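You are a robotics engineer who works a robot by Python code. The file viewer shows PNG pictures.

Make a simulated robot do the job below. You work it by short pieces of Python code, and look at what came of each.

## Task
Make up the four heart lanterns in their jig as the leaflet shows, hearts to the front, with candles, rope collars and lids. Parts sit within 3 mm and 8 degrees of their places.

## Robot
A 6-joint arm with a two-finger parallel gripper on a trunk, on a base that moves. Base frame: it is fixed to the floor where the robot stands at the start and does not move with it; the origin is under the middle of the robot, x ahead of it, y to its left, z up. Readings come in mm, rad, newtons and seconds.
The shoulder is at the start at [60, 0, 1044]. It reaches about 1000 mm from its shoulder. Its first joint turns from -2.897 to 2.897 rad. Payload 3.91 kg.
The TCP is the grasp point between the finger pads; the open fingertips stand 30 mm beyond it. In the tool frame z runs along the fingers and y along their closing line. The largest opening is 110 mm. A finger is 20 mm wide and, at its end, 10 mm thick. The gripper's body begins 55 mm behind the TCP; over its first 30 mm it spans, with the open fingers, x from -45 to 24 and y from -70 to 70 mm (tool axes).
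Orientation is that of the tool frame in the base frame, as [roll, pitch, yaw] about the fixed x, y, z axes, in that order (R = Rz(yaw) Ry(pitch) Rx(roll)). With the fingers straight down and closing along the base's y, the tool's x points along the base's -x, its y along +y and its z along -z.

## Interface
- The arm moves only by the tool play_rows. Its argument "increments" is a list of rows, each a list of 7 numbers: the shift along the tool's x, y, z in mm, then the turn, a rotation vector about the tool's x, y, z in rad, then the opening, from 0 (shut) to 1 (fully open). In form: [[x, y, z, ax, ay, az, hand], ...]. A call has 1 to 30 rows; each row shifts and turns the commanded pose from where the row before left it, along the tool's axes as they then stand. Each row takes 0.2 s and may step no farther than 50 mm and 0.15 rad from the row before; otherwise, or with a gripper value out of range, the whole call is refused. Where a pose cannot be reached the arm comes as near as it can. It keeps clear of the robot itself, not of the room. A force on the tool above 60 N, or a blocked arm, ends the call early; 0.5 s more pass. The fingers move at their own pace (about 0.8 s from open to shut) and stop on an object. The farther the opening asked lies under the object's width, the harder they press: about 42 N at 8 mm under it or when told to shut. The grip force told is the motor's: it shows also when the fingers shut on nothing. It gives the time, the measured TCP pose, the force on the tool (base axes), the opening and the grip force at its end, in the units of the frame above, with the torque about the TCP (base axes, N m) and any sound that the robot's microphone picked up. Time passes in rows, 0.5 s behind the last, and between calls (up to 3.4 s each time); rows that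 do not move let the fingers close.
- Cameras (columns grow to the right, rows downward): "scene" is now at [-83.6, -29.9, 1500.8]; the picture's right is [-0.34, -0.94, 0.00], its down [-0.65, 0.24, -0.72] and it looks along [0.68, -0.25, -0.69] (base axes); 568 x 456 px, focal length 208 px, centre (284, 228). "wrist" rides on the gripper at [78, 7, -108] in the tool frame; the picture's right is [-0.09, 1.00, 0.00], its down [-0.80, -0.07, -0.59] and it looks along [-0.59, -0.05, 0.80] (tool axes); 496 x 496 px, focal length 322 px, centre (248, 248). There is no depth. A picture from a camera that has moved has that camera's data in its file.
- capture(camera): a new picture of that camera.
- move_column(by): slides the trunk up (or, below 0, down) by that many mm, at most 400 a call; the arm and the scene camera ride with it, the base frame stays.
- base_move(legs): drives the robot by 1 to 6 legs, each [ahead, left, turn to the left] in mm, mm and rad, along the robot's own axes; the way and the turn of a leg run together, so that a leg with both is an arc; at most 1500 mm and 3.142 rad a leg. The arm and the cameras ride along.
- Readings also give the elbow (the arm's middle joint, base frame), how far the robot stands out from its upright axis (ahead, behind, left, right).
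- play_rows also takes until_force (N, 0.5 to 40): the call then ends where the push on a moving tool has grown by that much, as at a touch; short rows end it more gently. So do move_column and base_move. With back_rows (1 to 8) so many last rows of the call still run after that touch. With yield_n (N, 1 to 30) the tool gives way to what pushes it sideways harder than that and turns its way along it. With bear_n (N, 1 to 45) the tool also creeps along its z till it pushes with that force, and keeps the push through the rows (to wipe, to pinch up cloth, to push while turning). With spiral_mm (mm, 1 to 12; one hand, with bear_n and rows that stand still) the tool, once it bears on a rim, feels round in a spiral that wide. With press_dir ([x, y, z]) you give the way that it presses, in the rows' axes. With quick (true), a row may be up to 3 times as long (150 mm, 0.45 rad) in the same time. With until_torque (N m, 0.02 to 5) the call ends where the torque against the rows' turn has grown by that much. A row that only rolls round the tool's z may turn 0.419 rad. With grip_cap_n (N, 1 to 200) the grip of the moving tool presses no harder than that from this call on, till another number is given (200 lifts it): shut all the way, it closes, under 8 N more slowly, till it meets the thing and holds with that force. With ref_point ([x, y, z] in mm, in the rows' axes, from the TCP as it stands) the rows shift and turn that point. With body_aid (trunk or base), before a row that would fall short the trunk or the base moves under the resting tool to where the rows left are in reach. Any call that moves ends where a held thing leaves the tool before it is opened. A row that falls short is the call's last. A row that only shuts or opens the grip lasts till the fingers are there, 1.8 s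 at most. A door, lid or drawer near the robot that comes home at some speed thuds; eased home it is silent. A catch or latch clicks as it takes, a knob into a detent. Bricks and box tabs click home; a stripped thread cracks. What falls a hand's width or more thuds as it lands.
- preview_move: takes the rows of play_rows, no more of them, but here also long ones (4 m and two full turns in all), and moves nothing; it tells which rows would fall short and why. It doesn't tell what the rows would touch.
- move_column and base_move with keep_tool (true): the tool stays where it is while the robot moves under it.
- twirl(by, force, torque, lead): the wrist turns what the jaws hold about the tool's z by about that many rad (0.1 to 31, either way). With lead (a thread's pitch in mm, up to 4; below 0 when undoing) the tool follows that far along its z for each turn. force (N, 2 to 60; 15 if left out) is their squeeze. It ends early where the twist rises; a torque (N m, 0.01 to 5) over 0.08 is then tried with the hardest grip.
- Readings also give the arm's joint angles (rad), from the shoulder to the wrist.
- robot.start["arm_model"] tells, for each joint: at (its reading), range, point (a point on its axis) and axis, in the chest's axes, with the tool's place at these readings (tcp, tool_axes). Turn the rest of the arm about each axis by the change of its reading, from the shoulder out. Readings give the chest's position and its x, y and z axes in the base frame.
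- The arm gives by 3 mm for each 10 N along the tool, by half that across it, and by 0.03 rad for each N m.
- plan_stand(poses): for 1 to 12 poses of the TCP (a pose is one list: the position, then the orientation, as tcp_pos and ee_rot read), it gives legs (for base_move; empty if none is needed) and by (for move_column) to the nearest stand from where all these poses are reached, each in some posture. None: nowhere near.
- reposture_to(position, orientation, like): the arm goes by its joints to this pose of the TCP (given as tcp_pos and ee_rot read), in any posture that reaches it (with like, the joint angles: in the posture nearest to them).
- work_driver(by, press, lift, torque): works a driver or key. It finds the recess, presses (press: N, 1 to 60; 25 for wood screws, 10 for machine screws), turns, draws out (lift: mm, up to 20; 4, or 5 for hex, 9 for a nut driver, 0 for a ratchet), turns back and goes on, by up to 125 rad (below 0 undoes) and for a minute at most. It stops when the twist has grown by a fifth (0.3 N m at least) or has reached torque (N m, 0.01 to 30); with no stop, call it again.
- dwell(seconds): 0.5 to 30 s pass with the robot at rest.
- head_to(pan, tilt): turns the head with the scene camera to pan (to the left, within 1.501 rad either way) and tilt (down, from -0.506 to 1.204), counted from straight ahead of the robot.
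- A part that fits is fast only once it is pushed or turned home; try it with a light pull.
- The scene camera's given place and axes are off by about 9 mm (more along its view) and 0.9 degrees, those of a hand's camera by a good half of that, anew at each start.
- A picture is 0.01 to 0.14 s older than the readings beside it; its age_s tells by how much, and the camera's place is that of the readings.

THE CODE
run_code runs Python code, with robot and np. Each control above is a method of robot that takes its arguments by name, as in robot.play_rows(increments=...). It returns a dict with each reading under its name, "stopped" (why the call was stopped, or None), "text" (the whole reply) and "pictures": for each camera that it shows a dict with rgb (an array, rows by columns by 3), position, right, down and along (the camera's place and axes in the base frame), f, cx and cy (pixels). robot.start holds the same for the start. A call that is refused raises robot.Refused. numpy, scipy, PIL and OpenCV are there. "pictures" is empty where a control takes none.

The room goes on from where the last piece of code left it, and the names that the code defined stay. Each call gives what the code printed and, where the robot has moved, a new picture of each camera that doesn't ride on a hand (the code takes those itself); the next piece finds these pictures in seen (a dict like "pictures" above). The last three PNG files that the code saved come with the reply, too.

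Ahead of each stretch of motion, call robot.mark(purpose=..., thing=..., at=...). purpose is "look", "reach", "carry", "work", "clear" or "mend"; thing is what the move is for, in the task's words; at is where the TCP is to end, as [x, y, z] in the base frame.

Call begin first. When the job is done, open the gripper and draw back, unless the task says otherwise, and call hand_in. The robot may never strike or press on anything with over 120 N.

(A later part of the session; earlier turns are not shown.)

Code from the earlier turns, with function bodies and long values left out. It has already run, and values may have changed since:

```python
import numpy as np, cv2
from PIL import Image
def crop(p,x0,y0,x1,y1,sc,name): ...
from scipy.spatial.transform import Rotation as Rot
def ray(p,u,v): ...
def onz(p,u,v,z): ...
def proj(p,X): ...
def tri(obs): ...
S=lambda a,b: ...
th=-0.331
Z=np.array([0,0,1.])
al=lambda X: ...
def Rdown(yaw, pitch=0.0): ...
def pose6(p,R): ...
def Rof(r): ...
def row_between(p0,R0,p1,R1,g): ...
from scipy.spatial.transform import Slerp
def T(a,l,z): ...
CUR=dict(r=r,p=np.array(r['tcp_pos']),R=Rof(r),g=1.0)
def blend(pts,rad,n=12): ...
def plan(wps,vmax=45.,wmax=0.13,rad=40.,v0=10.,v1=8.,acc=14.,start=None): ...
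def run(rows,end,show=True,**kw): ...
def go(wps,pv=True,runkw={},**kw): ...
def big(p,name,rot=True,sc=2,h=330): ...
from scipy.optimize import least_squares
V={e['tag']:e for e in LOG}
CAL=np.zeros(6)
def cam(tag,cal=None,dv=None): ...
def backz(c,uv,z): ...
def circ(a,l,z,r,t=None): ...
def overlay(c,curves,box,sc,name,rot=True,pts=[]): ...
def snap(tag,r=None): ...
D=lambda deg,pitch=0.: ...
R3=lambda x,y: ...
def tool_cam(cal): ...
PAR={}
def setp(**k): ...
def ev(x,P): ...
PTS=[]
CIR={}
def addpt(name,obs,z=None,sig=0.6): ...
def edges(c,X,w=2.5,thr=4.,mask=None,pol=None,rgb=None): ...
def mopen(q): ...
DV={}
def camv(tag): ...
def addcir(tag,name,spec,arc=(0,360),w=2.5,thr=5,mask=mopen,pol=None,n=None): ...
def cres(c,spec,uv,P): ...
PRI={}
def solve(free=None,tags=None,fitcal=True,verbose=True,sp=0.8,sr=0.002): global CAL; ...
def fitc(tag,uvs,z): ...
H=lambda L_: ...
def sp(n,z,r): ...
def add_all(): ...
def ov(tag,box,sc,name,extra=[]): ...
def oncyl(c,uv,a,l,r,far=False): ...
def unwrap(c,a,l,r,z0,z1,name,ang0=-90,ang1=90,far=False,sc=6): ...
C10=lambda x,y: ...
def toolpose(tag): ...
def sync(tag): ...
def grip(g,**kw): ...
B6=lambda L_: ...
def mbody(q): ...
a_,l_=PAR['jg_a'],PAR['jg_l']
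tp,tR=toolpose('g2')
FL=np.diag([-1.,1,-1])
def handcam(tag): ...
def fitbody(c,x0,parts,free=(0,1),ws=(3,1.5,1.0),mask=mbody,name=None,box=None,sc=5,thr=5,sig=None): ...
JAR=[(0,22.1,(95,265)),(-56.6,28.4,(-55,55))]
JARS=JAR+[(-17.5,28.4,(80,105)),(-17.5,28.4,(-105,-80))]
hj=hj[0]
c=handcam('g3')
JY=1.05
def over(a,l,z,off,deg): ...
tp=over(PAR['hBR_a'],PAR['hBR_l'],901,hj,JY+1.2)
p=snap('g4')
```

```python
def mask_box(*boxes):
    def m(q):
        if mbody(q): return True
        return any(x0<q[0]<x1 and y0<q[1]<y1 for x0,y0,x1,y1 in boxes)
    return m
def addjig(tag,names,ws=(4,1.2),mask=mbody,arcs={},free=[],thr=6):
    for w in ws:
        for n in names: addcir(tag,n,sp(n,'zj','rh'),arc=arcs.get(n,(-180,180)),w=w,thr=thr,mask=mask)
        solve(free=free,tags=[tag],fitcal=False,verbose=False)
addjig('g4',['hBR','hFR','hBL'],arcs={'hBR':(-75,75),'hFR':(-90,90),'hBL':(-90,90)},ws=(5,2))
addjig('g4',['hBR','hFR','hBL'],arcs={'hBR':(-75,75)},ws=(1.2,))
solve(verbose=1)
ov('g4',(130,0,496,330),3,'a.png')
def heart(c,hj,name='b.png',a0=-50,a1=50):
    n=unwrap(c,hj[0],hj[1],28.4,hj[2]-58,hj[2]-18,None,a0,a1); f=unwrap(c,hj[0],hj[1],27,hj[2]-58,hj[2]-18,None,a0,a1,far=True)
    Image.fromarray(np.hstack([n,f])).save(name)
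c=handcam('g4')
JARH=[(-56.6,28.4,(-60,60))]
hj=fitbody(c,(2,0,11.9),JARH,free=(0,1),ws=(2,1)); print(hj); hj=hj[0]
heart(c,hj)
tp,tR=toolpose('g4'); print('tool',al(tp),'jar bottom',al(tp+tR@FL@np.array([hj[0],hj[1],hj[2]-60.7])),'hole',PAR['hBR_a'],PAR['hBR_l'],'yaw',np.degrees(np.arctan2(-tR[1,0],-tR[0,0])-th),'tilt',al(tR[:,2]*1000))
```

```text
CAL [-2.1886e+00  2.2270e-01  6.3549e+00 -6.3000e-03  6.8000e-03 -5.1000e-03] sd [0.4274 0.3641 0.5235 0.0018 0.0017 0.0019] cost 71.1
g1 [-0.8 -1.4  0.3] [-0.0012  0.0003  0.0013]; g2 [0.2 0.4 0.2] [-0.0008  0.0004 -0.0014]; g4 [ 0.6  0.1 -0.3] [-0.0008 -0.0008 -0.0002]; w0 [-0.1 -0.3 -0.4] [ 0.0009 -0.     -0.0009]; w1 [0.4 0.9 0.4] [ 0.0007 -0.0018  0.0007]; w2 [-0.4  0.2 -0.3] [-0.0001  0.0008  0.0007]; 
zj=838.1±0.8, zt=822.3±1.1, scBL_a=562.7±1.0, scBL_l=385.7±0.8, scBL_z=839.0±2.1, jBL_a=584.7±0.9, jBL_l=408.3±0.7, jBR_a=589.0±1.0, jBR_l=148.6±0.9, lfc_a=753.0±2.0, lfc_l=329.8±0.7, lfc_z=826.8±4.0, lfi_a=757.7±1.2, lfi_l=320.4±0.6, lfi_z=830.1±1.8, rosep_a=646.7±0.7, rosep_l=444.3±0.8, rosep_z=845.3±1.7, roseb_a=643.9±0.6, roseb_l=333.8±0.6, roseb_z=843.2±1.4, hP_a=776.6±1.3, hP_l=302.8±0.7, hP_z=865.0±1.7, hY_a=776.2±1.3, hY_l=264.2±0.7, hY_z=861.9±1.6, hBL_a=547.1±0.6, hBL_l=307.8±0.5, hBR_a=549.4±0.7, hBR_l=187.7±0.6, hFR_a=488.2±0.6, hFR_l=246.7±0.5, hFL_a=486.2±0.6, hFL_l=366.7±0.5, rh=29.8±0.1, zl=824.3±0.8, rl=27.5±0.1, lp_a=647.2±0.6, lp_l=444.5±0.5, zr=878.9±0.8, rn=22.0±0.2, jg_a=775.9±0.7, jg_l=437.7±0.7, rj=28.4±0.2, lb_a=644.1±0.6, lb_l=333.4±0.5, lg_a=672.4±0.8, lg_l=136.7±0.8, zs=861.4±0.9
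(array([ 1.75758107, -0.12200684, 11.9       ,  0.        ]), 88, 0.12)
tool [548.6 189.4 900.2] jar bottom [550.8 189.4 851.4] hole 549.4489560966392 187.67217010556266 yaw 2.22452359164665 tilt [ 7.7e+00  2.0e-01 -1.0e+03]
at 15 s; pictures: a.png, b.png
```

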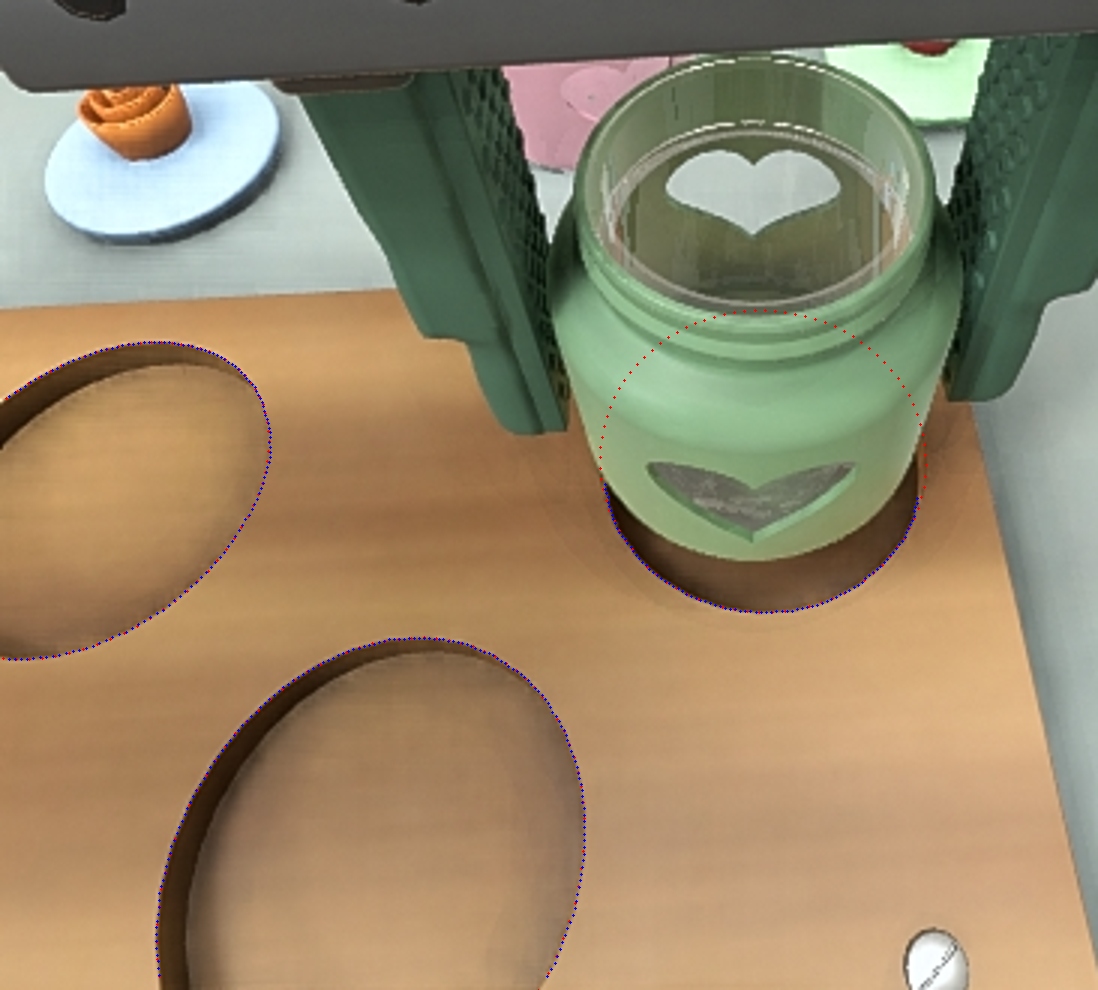

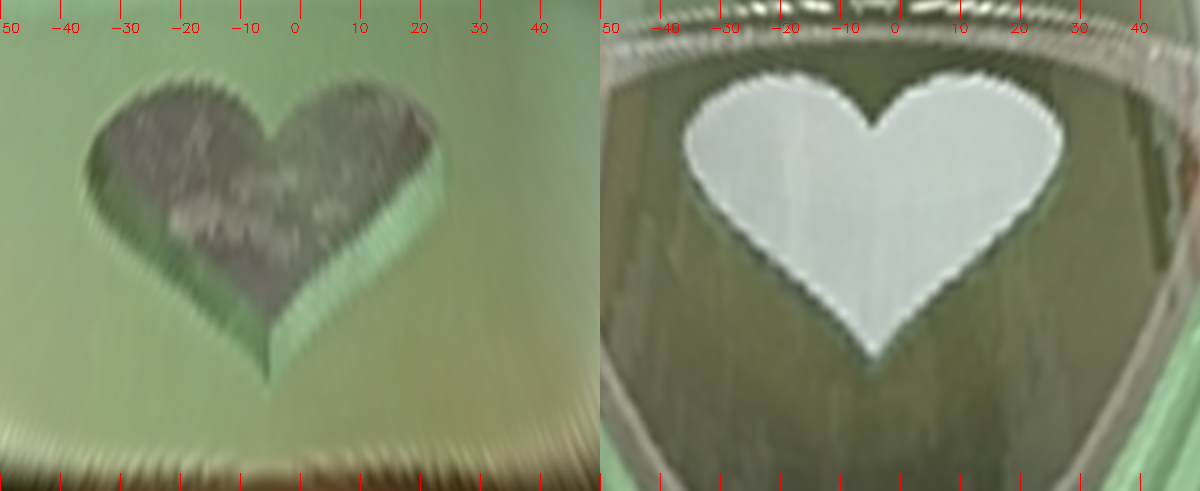

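```python
def lower(tp,R,z1,z2,f=4.,step=4.,g=None,show=True):
    """correct pose while going to height z1, then straight down toward z2 until a touch"""
    g=CUR['g'] if g is None else g
    p1=np.array([tp[0],tp[1],z1]); rows=[]
    d=np.linalg.norm(p1-CUR['p']); n=max(1,int(np.ceil(d/5))); p,Rp=CUR['p'],CUR['R']; sl=Slerp([0,1],Rot.from_matrix([Rp,R]))
    for k in range(1,n+1):
        u=min(1,k/max(1,n-1)); pn=CUR['p']+(p1-CUR['p'])*np.array([u,u,k/n]); Rn_=sl(u).as_matrix()
        rows.append(row_between(p,Rp,pn,Rn_,g)); p,Rp=pn,Rn_
    n=int(np.ceil((z1-z2)/step))
    for k in range(1,n+1):
        pn=p1+Z*(z2-z1)*k/n; rows.append(row_between(p,Rp,pn,R,g)); p=pn
    return run(rows,(p,R,g),until_force=f,show=show)
sync('g4')
tp=over(PAR['hBR_a'],PAR['hBR_l'],880,hj,JY+5)
r=lower(tp,D(JY+5),889,874,f=4,step=3)
print(r['text'])
p=snap('g5'); big(p,'b.png',sc=3)
```

```text
sync: vis-cmd [ 1.1  2.2 -0.8] [-0.0023 -0.0073 -0.0004] vis-read [ 0.2  0.6 -1. ] [-0.0031 -0.0008 -0.0006]
n 8 t 17.0 tcp(al) [545.9 187.6 878.3] err [-1.8 -0.   4.3] [0.0032 0.0023 0.0018] F [0.4, -0.6, 0.3] open 57.3 gf 19.4 stop stopped in row 8: the force on the tool changed by as much as was asked; the commanded pose now lies on the row's line, as far along as the tool got []
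t: 17.0
tcp_pos: [577.2, 0.0, 878.3]
ee_rot: [3.139, -0.003, 2.918]
contact_force: [0.4, -0.6, 0.3]
ft_torque: [-0.01, 0.03, 0.0]
opening: 57.3
gripper_force: 19.4
joint angles: [-0.389, 0.59, 0.0, 2.094, 0.005, 0.459, 0.276]
elbow: [460.8, 56.4, 1428.9]
joints allow a turn about the tool's z of: [2.618, -3.316]
trunk travel left (down, up): [-459.0, 81.0]
robot x, y, heading: [205.3, 66.4, -0.336]
stands out: [421.0, 280.0, 280.0, 280.0]
chest position: [207.2, 65.2, 1043.4]
chest axes: [[0.9455, -0.3256, -0.0007], [0.3256, 0.9455, -0.0004], [0.0008, 0.0001, 1.0]]
head pan, tilt: [-0.349, 0.766]
stopped in row 8: the force on the tool changed by as much as was asked; the commanded pose now lies on the row's line, as far along as the tool got
at 17 s; pictures: scene, b.png
```

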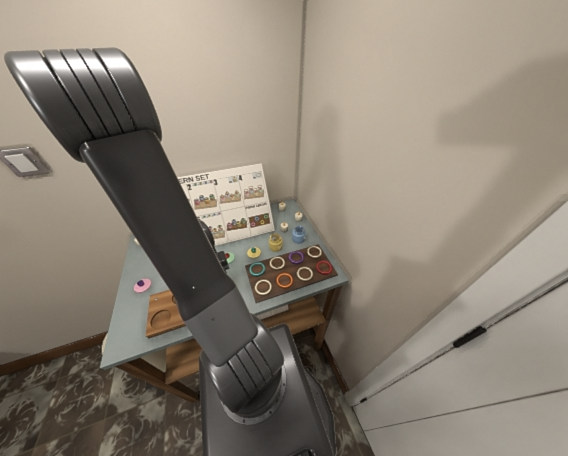

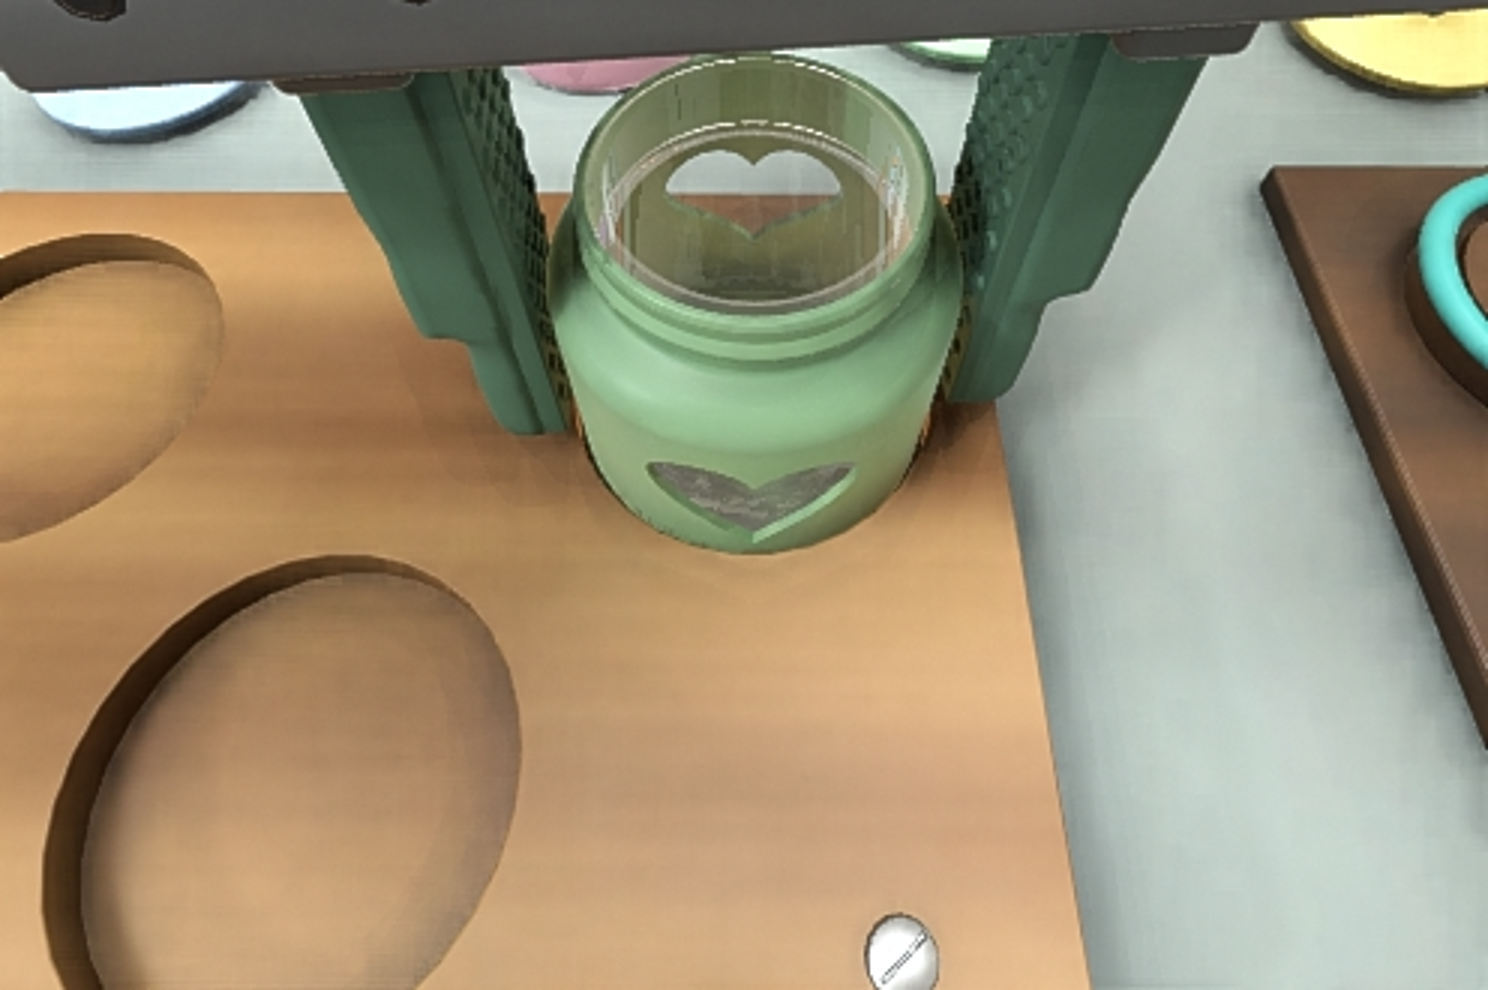

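```python
addjig('g5',['hFR','hBL'],arcs={'hFR':(-90,90),'hBL':(-90,90)},ws=(5,2))
addjig('g5',['hBR','hFR','hBL'],arcs={'hBR':(-40,40)},ws=(1.2,))
def report(tag,hj,dz):
    tp,tR=toolpose(tag); X=al(tp+tR@FL@np.array([hj[0],hj[1],hj[2]+dz])); print('tool',al(tp),'thing',X,'yaw',round(np.degrees(np.arctan2(-tR[1,0],-tR[0,0])-th),1),'tilt',al(tR[:,2]*1000)[:2]); return X
print(report('g5',hj,-60.7),PAR['hBR_a'],PAR['hBR_l'])
sync('g5')
G=lambda mm:mm/110.
robot.mark(purpose='clear',thing='green jar',at=list(map(float,CUR['p']+55*Z)))
r=grip(G(74))
robot.mark(purpose='reach',thing='yellow jar',at=list(map(float,T(647,-76,868))))
r=go([(CUR['p']+75*Z,None,G(74)),(T(580,-95,960),D(20),G(100))],rad=40)
p=snap('y1'); big(p,'a.png',sc=3)
```

```text
tool [547.  187.4 878.5] thing [548.6 187.4 829.6] yaw 6.2 tilt [-2.9 -0.7]
[548.6 187.4 829.6] 549.4489560966392 187.67217010556266
sync: vis-cmd [ 1.1 -0.2  0.2] [-0.0029  0.0006  0.0001] vis-read [ 1.1 -0.2  0.2] [-0.0029  0.0006  0.0001]
n 1 t 17.6 tcp(al) [545.8 187.7 878.2] err [-1.2  0.3 -0.3] [ 0.002   0.0006 -0.    ] F [-0.4, -0.2, -0.4] open 73.7 gf 0.0 stop None []
n 10 t 21.3 tcp(al) [580.9 -96.  961.5] err [ 0.9 -1.   1.5] [-0.0006  0.002  -0.0035] F [0.1, 0.1, -0.2] open 99.7 gf 0.0 stop None []
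at 21 s; pictures: scene, a.png
```

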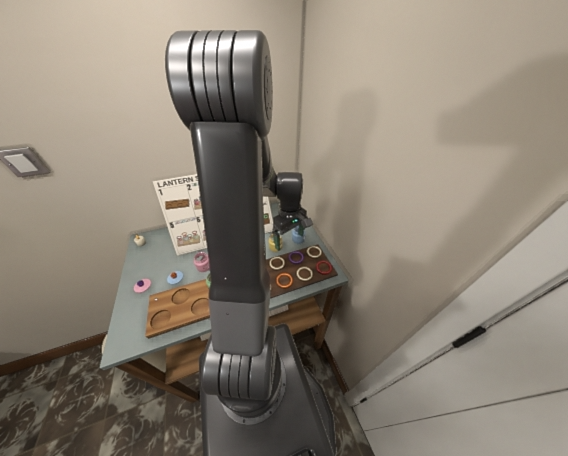

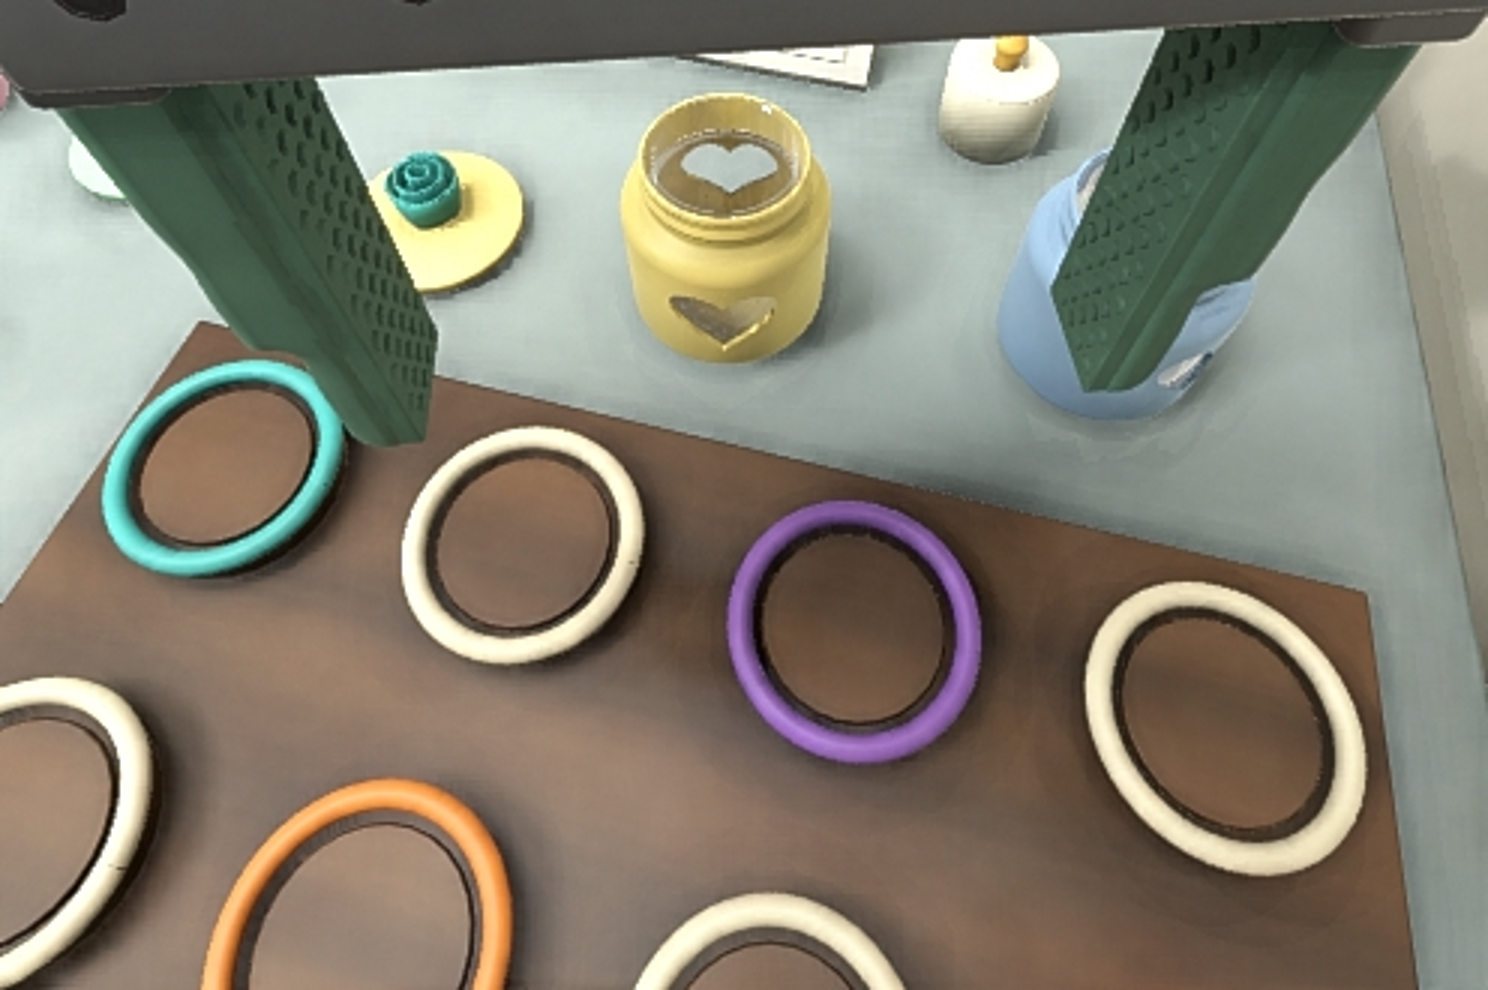

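```python
c=camv('y1'); ZR=PAR['zr']
x0=backz(c,R3(724,157),ZR)[0]; print(x0)
jy=fitbody(c,x0,JARS,free=(0,1),ws=(2,1.2,1),name='a.png',sc=8); print(jy, fitbody(c,jy[0],JARS,free=(0,1,2),ws=(1,1)))
jy=jy[0]; heart(c,jy,'b.png',-30,70)
b=fitc('y1',[R3(*u) for u in [(1003,350),(1040,395),(1110,419),(1170,405),(1210,365)]],ZR-56.6); print(b)
jb=fitbody(c,(b[0],b[1],ZR),[(-56.6,28.4,(-70,70))],free=(0,1),ws=(3,1.5,1),mask=None); print(jb); jb=jb[0]
unwrap(c,jb[0],jb[1],28.4,820,862,'c.png',-40,110)
print('lf BR',backz(c,R3(868,88),826))
print('table right',backz(c,[R3(1378,110),R3(1487,740)],818))
```

```text
[663.48660018 -65.62375746 878.8756674 ]
(array([663.76985657, -65.80283227, 878.8756674 ,   0.        ]), 127, 0.32) (array([665.09933096, -65.46979525, 876.69862491,   0.        ]), 128, 0.18)
(np.float64(678.9599713534072), np.float64(-174.46960294071937), np.float64(31.544027232399937))
(array([ 675.25165657, -174.11678551,  878.8756674 ,    0.        ]), 53, 0.17)
lf BR [[753.06646157 -91.10095674 826.        ]]
table right [[ 798.08493146 -266.11135401  818.        ]
 [ 590.18151257 -267.33941871  818.        ]]
at 21 s; pictures: a.png, b.png, c.png
```

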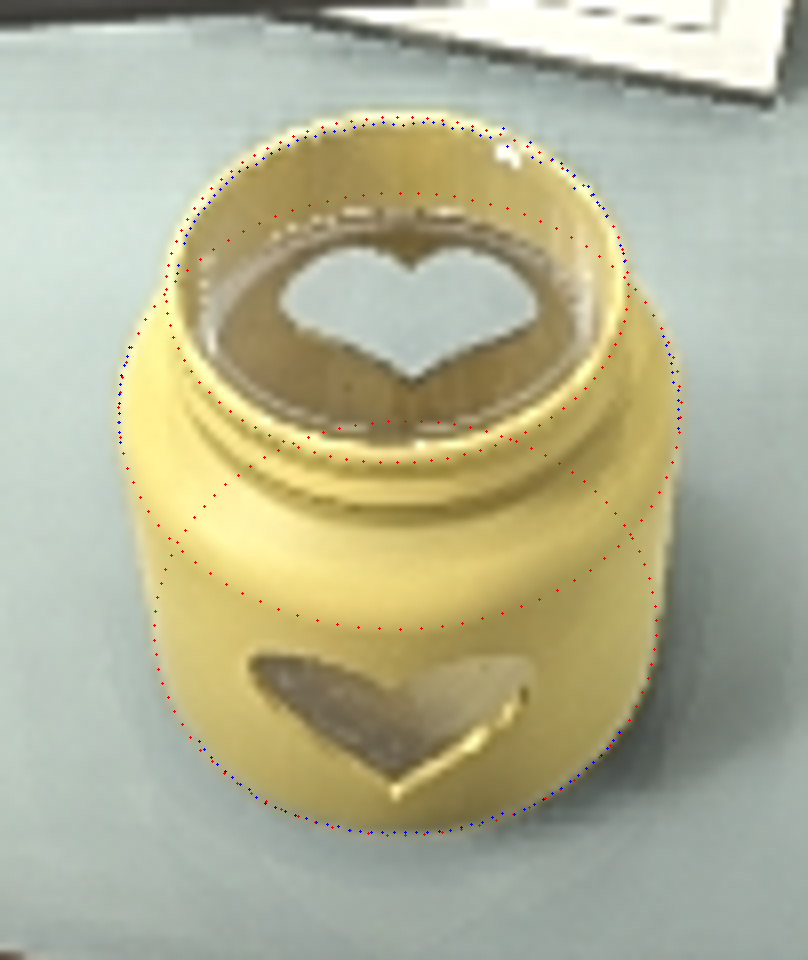

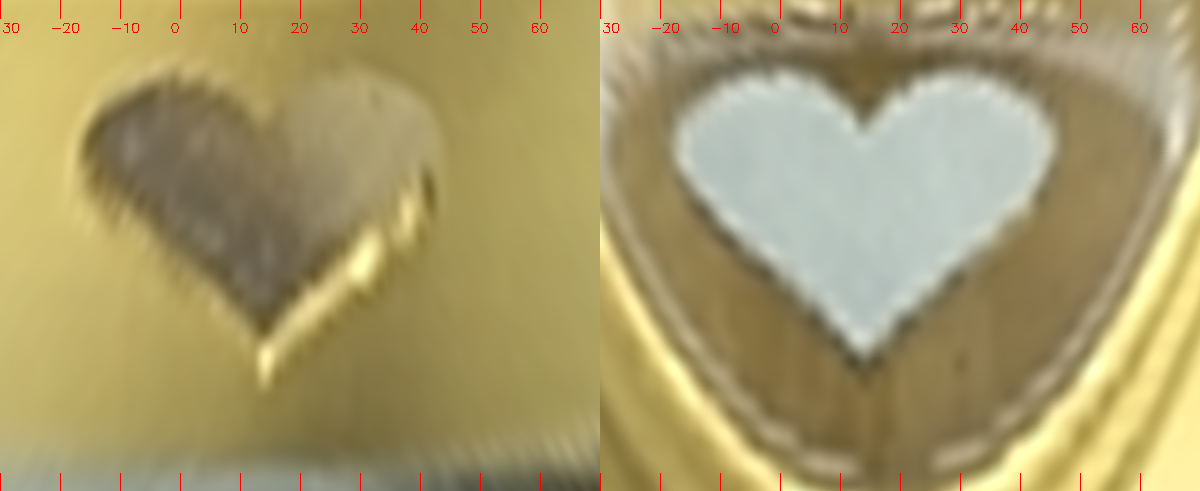

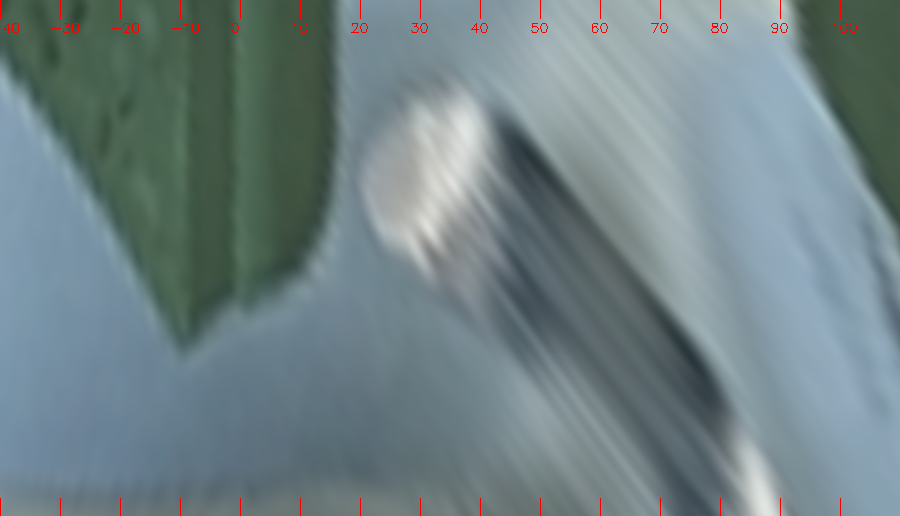

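```python
sync('y1')
a_,l_=664.3,-65.7
robot.mark(purpose='reach',thing='yellow jar',at=list(map(float,T(a_,l_,867))))
r=go([(T(a_,l_,932),D(14.2),G(76)),(T(a_,l_,867),D(14.2),G(72))],rad=25,v1=6)
p=snap('y2')
c=handcam('y2'); f=fitbody(c,(0,0,11.9),[JARS[1]]+JARS[2:],free=(0,1),ws=(5,2,1)); print(f)
if np.hypot(*f[0][:2])<3.5:
    r=grip(0.0,grip_cap_n=25)
    p=snap('y3'); c=handcam('y3'); hj=fitbody(c,(f[0][0],0,11.9),JARH,free=(0,1),ws=(3,1)); print(hj); hj=hj[0]; heart(c,hj)
big(p,'a.png',sc=3)
```

```text
sync: vis-cmd [-0.6 -0.6  0.4] [-0.003   0.0036 -0.0012] vis-read [-1.5  0.5 -1.1] [-0.0023  0.0016  0.0023]
n 6 t 23.1 tcp(al) [664.  -64.5 866.9] err [-0.3  1.2 -0.1] [ 0.0006 -0.      0.0036] F [0.3, 0.2, 0.2] open 71.9 gf 0.1 stop None []
(array([ 0.62737215, -1.92468603, 11.9       ,  0.        ]), 124, 0.18)
n 1 t 24.1 tcp(al) [664.1 -64.2 867.2] err [-0.2  1.5  0.2] [0.0017 0.0019 0.0036] F [0.2, 0.8, 2.0] open 56.9 gf 24.8 stop None []
(array([ 0.62332978,  0.06136572, 11.9       ,  0.        ]), 88, 0.14)
at 24 s; pictures: scene, b.png, a.png
```

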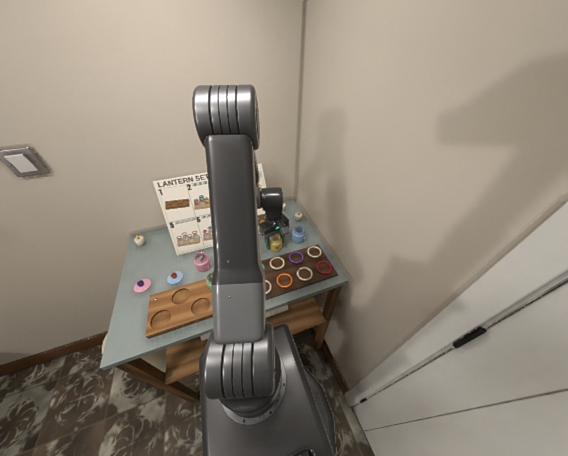

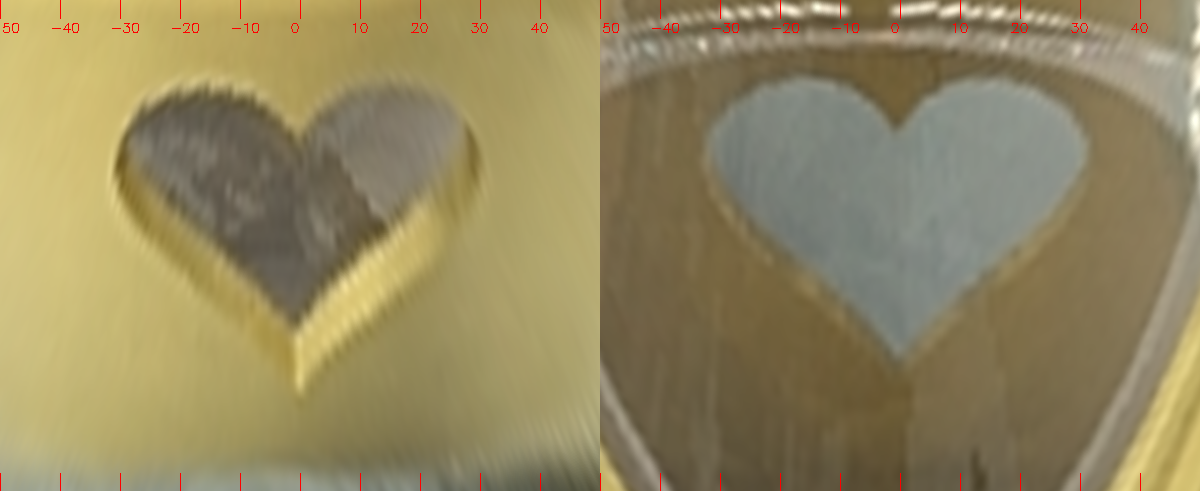

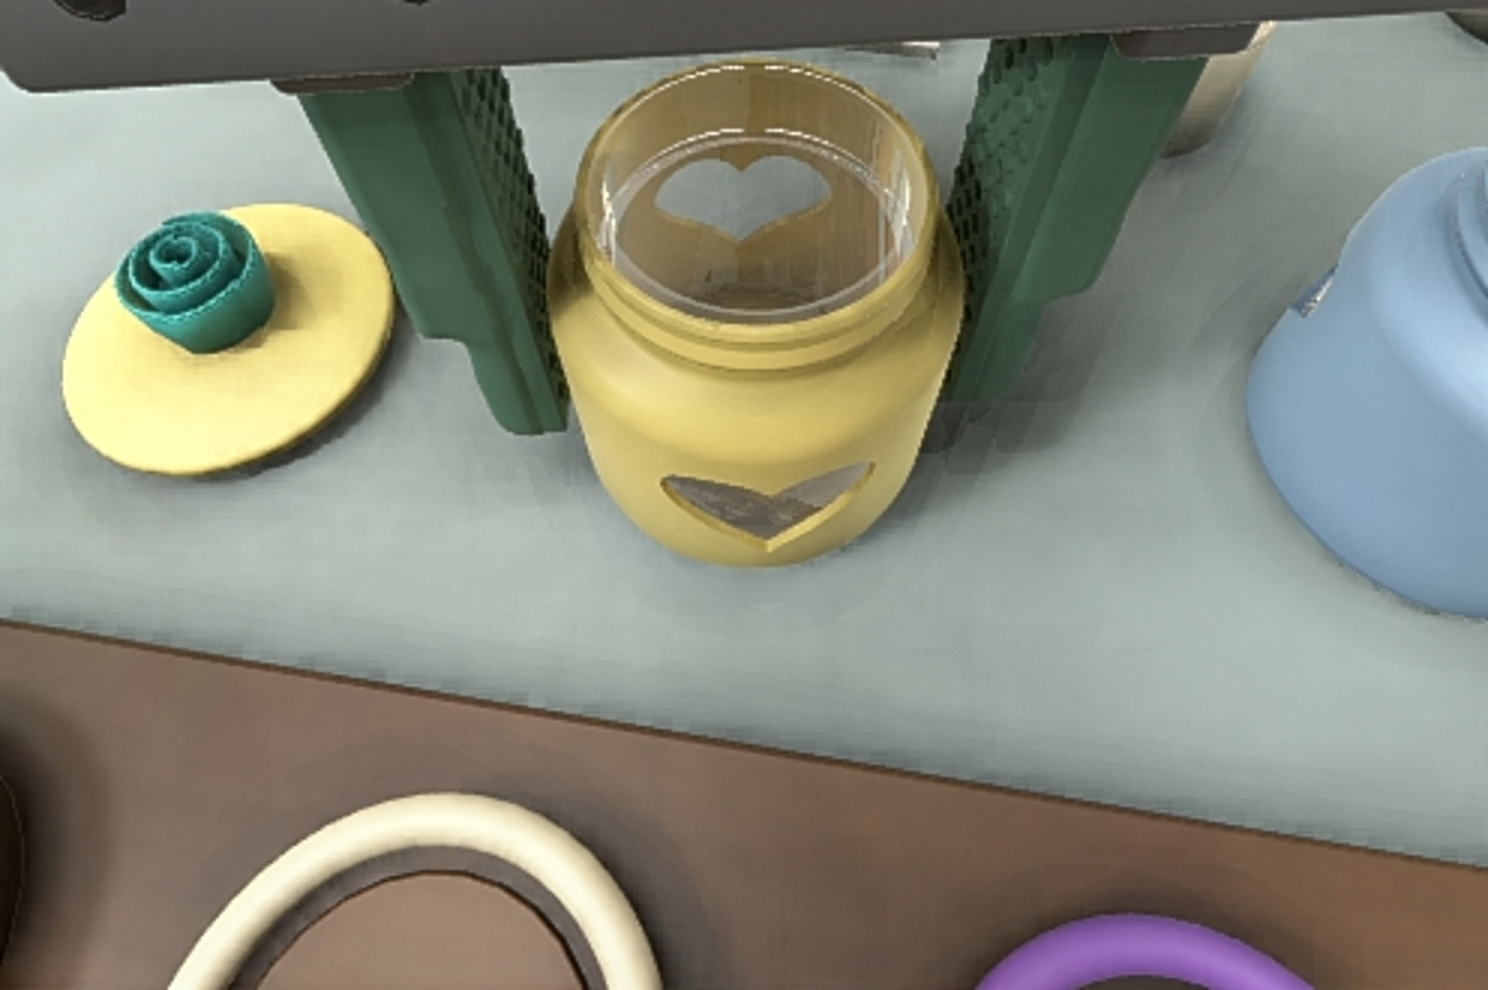

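```python
sync('y3')
tp=over(PAR['hFR_a'],PAR['hFR_l'],899,hj,JY+0.3)
robot.mark(purpose='carry',thing='yellow jar',at=list(map(float,tp-21*Z)))
r=go([(CUR['p']+80*Z,None,0),(tp+72*Z,D(JY+0.3),0),(tp,None,0)],rad=35,v1=6)
p=snap('y4'); big(p,'a.png',sc=3)
c=handcam('y4'); hj=fitbody(c,hj[:3],JARH,free=(0,1),ws=(2,1)); print(hj); hj=hj[0]; heart(c,hj)
```

```text
sync: vis-cmd [0.3 1.9 0.6] [-0.0004  0.0007  0.0027] vis-read [0.5 0.4 0.4] [-0.0021 -0.0011 -0.0008]
n 13 t 27.3 tcp(al) [486.5 247.7 897.1] err [-1.1  1.1 -1.9] [ 0.0019 -0.0059 -0.0011] F [-0.1, 1.0, -1.2] open 56.9 gf 25.3 stop None []
(array([ 0.64497158,  0.05152028, 11.9       ,  0.        ]), 88, 0.14)
at 27 s; pictures: scene, a.png, b.png
```

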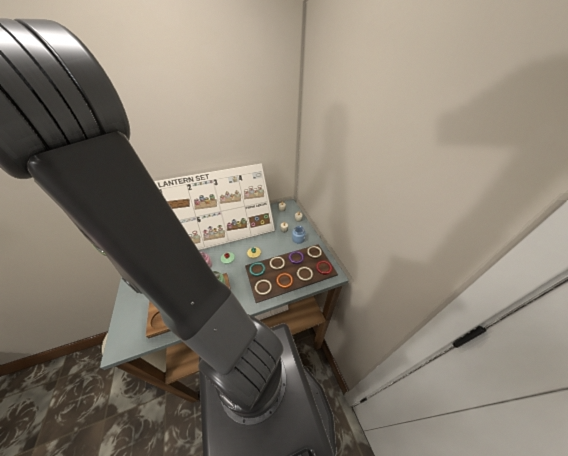

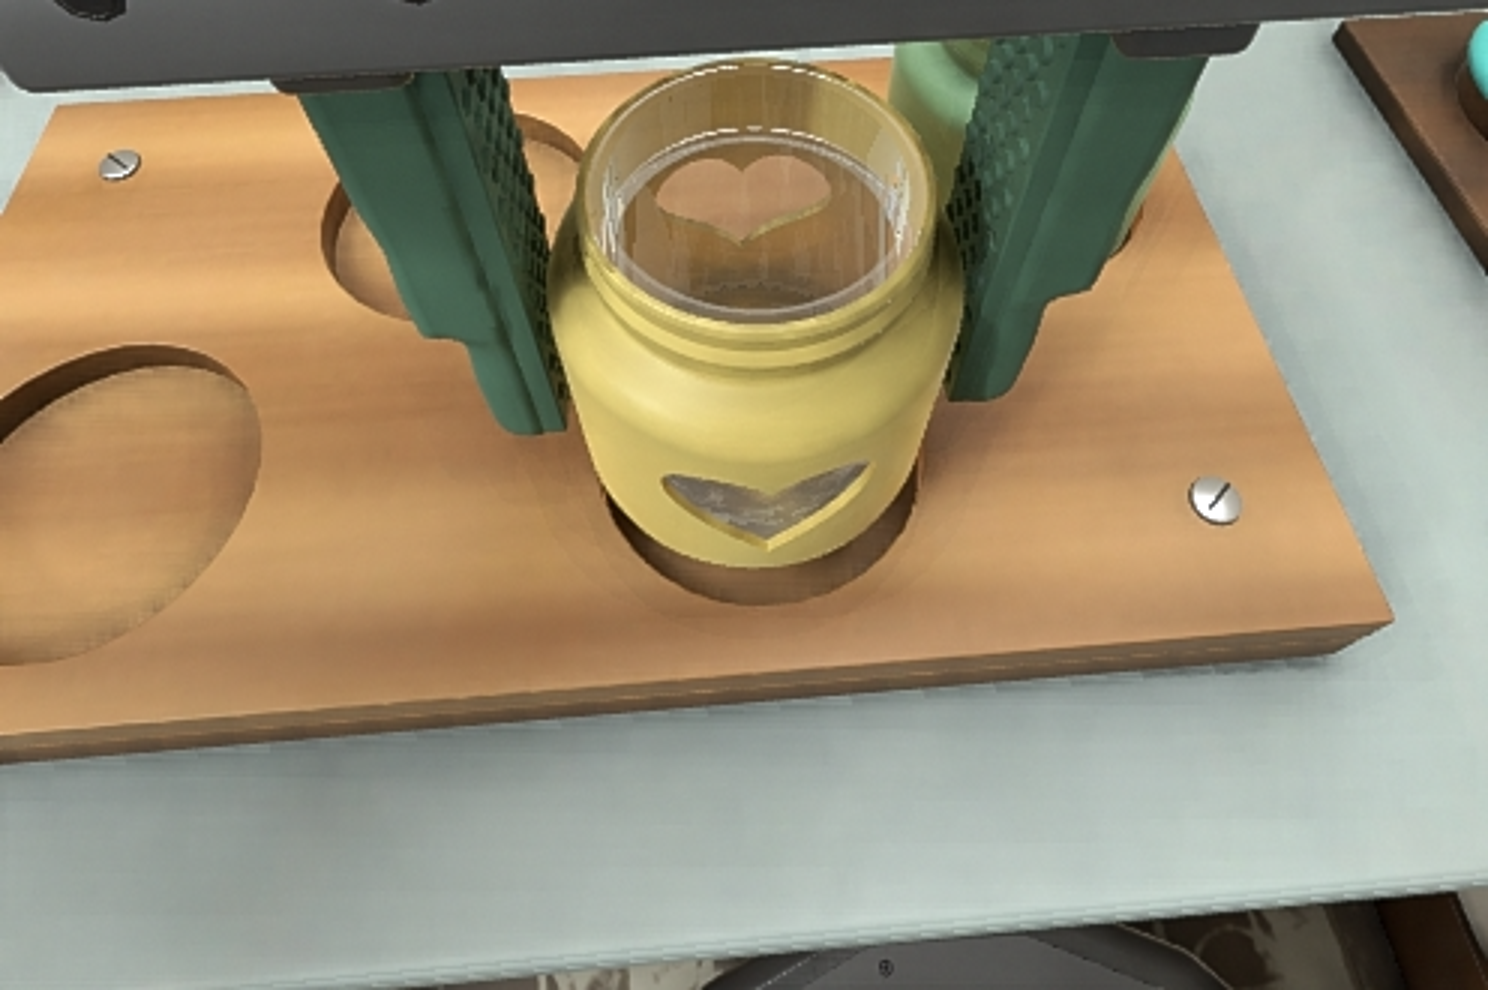

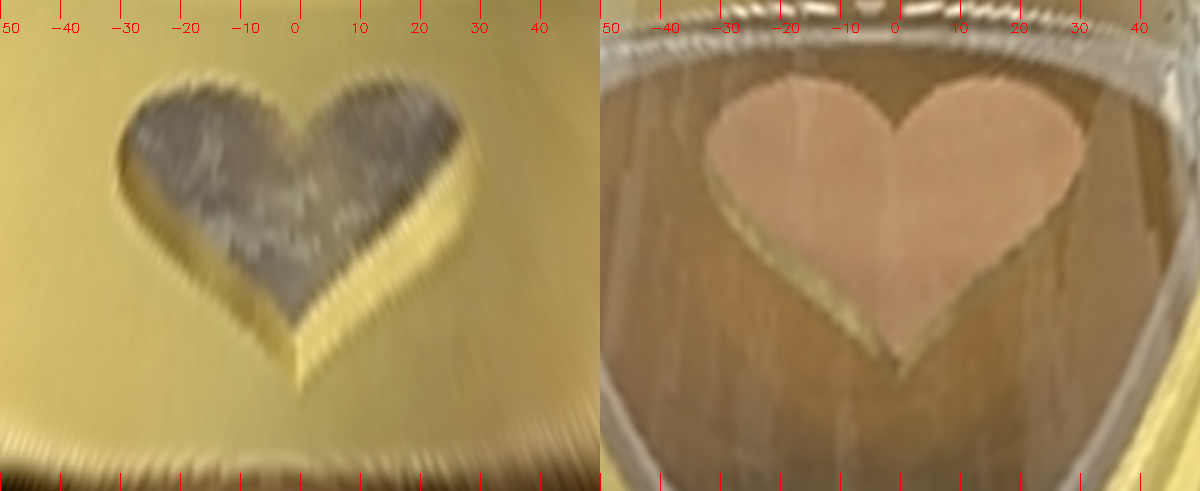

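```python
addjig('y4',['hFR','hFL'],arcs={'hFR':(-70,70),'hFL':(-90,90)},ws=(5,2))
addjig('y4',['hFR','hFL'],arcs={'hFR':(-70,70)},ws=(1.2,))
PTS.append(('y4',('scBL_a','scBL_l','scBL_z'),np.array(R3(119,162)),0.7)); PTS.append(('y4',('jBL_a','jBL_l','zj'),np.array(R3(57,106)),0.6))
solve(verbose=False); print(CAL.round(4),DV['y4'].round(4))
report('y4',hj,-60.7); print(PAR['hFR_a'],PAR['hFR_l'])
sync('y4')
tp=over(PAR['hFR_a'],PAR['hFR_l'],880,hj,JY+0.4)
r=lower(tp,D(JY+0.4),889,874,f=4,step=3)
p=snap('y5'); big(p,'a.png',sc=3)
addjig('y5',['hFL'],arcs={'hFL':(-90,90)},ws=(5,2)); addjig('y5',['hFR','hFL'],arcs={'hFR':(-40,40)},ws=(1.2,))
report('y5',hj,-60.7)
```

```text
[-2.1573e+00  3.2540e-01  6.3021e+00 -6.3000e-03  6.3000e-03 -4.7000e-03] [ 5.800e-02  5.398e-01 -4.953e-01 -3.000e-04  6.000e-04 -5.000e-04]
tool [486.8 247.5 898.6] thing [487.7 247.8 849.8] yaw 1.3 tilt [4.8 4.4]
487.9546261640374 246.51133158893836
sync: vis-cmd [-0.7  0.9 -0.4] [ 0.0026 -0.0059 -0.0007] vis-read [ 0.3 -0.2  1.5] [ 0.0007 -0.0001  0.0004]
n 7 t 29.2 tcp(al) [487.2 244.7 879.4] err [-0.1 -1.7  5.4] [-0.0028 -0.0002 -0.0019] F [0.9, 1.3, -0.8] open 56.9 gf 24.8 stop stopped in row 7: the force on the tool changed by as much as was asked; the commanded pose now lies on the row's line, as far along as the tool got []
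tool [487.9 245.8 878.8] thing [488.6 245.7 830. ] yaw 1.3 tilt [ 1.  -4.6]
at 29 s; pictures: scene, a.png
```

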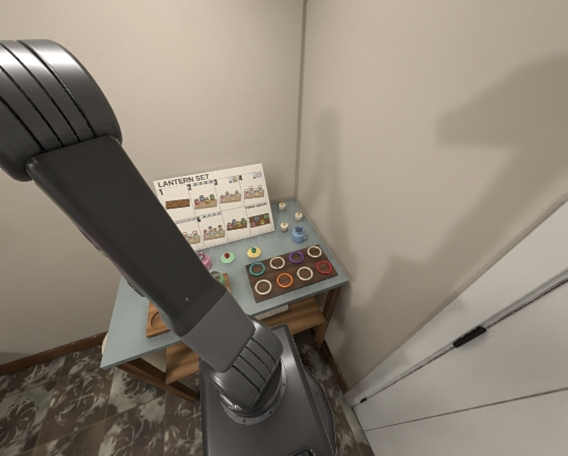

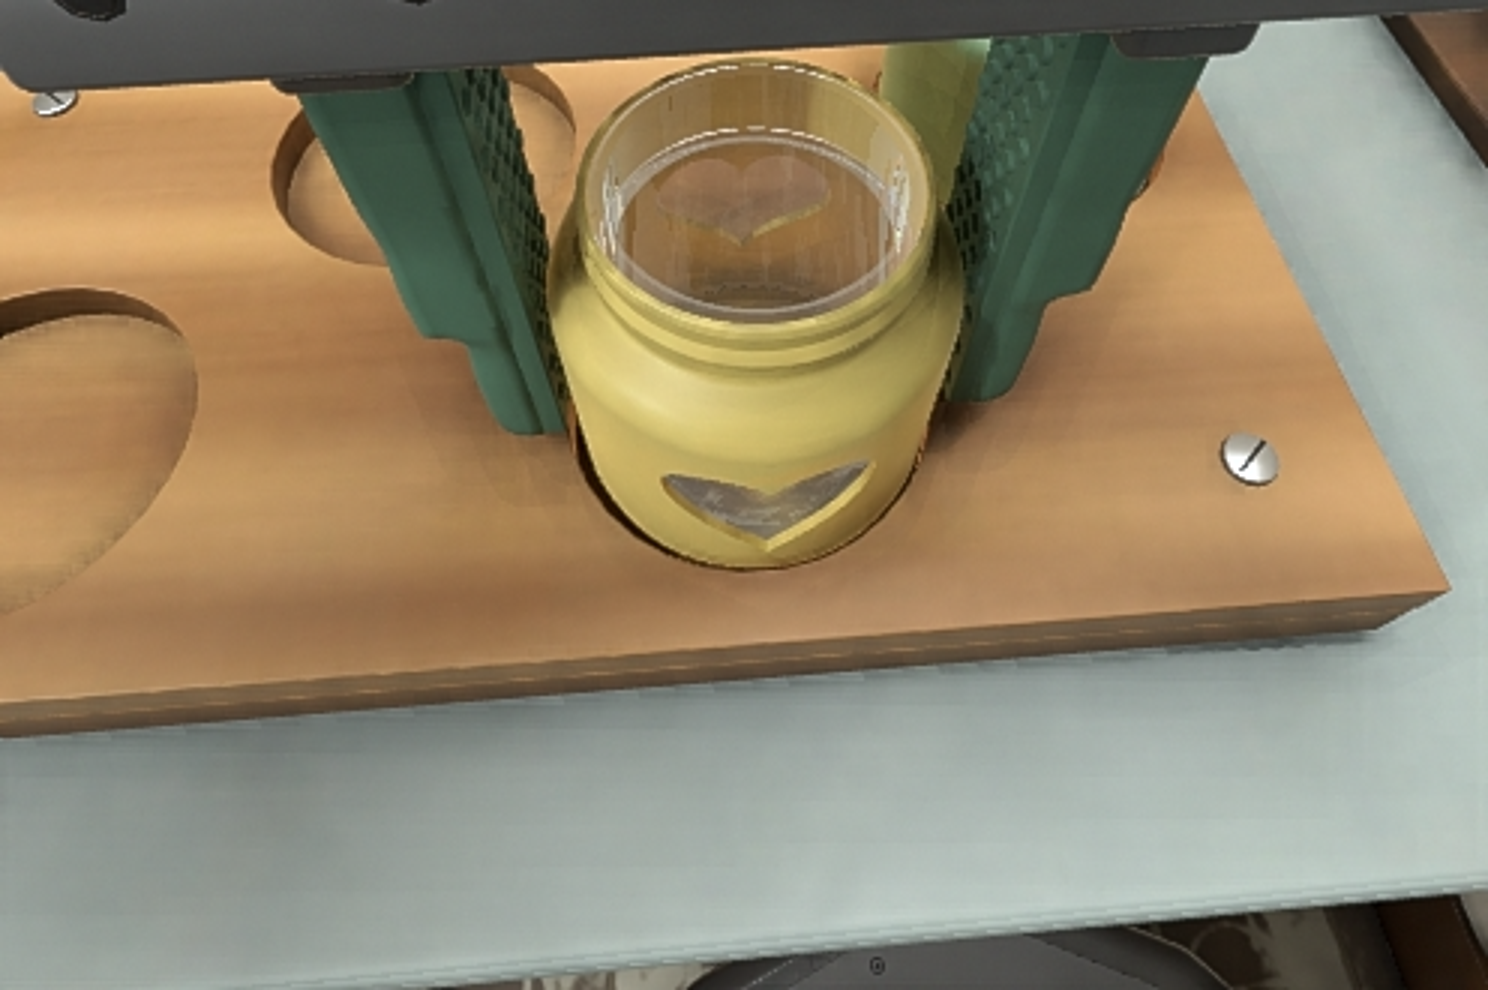

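```python
sync('y5')
robot.mark(purpose='clear',thing='yellow jar',at=list(map(float,CUR['p']+60*Z)))
r=grip(G(72))
robot.mark(purpose='reach',thing='blue jar',at=list(map(float,T(675,-174,867))))
r=go([(CUR['p']+80*Z,None,G(72)),(T(622,-188,955),D(36),G(100))],rad=35)
p=snap('b1'); big(p,'a.png',sc=3)
c=camv('b1')
f=fitbody(c,(675,-174,ZR),[JARS[1]]+JARS[2:],free=(0,1),ws=(4,2,1),name='c.png',sc=6); print(f); jb=f[0]; heart(c,jb,'b.png',0,100)
```

```text
sync: vis-cmd [ 0.7  1.1 -0.6] [-0.0019  0.0008 -0.0009] vis-read [ 0.7  1.1 -0.6] [-0.0019  0.0008 -0.0009]
n 1 t 30.6 tcp(al) [487.3 245.3 878.7] err [-0.5 -0.5 -0.1] [ 0.0012 -0.0005  0.0005] F [0.1, 0.6, 0.1] open 72.0 gf 0.0 stop None []
n 14 t 35.2 tcp(al) [ 623.8 -190.   952.5] err [ 1.8 -2.  -2.5] [ 0.0101  0.0031 -0.0027] F [0.6, 0.4, 0.5] open 100.1 gf 0.0 stop None []
(array([ 675.42985017, -173.85168262,  878.8756674 ,    0.        ]), 72, 0.19)
at 35 s; pictures: scene, a.png, c.png, b.png
```

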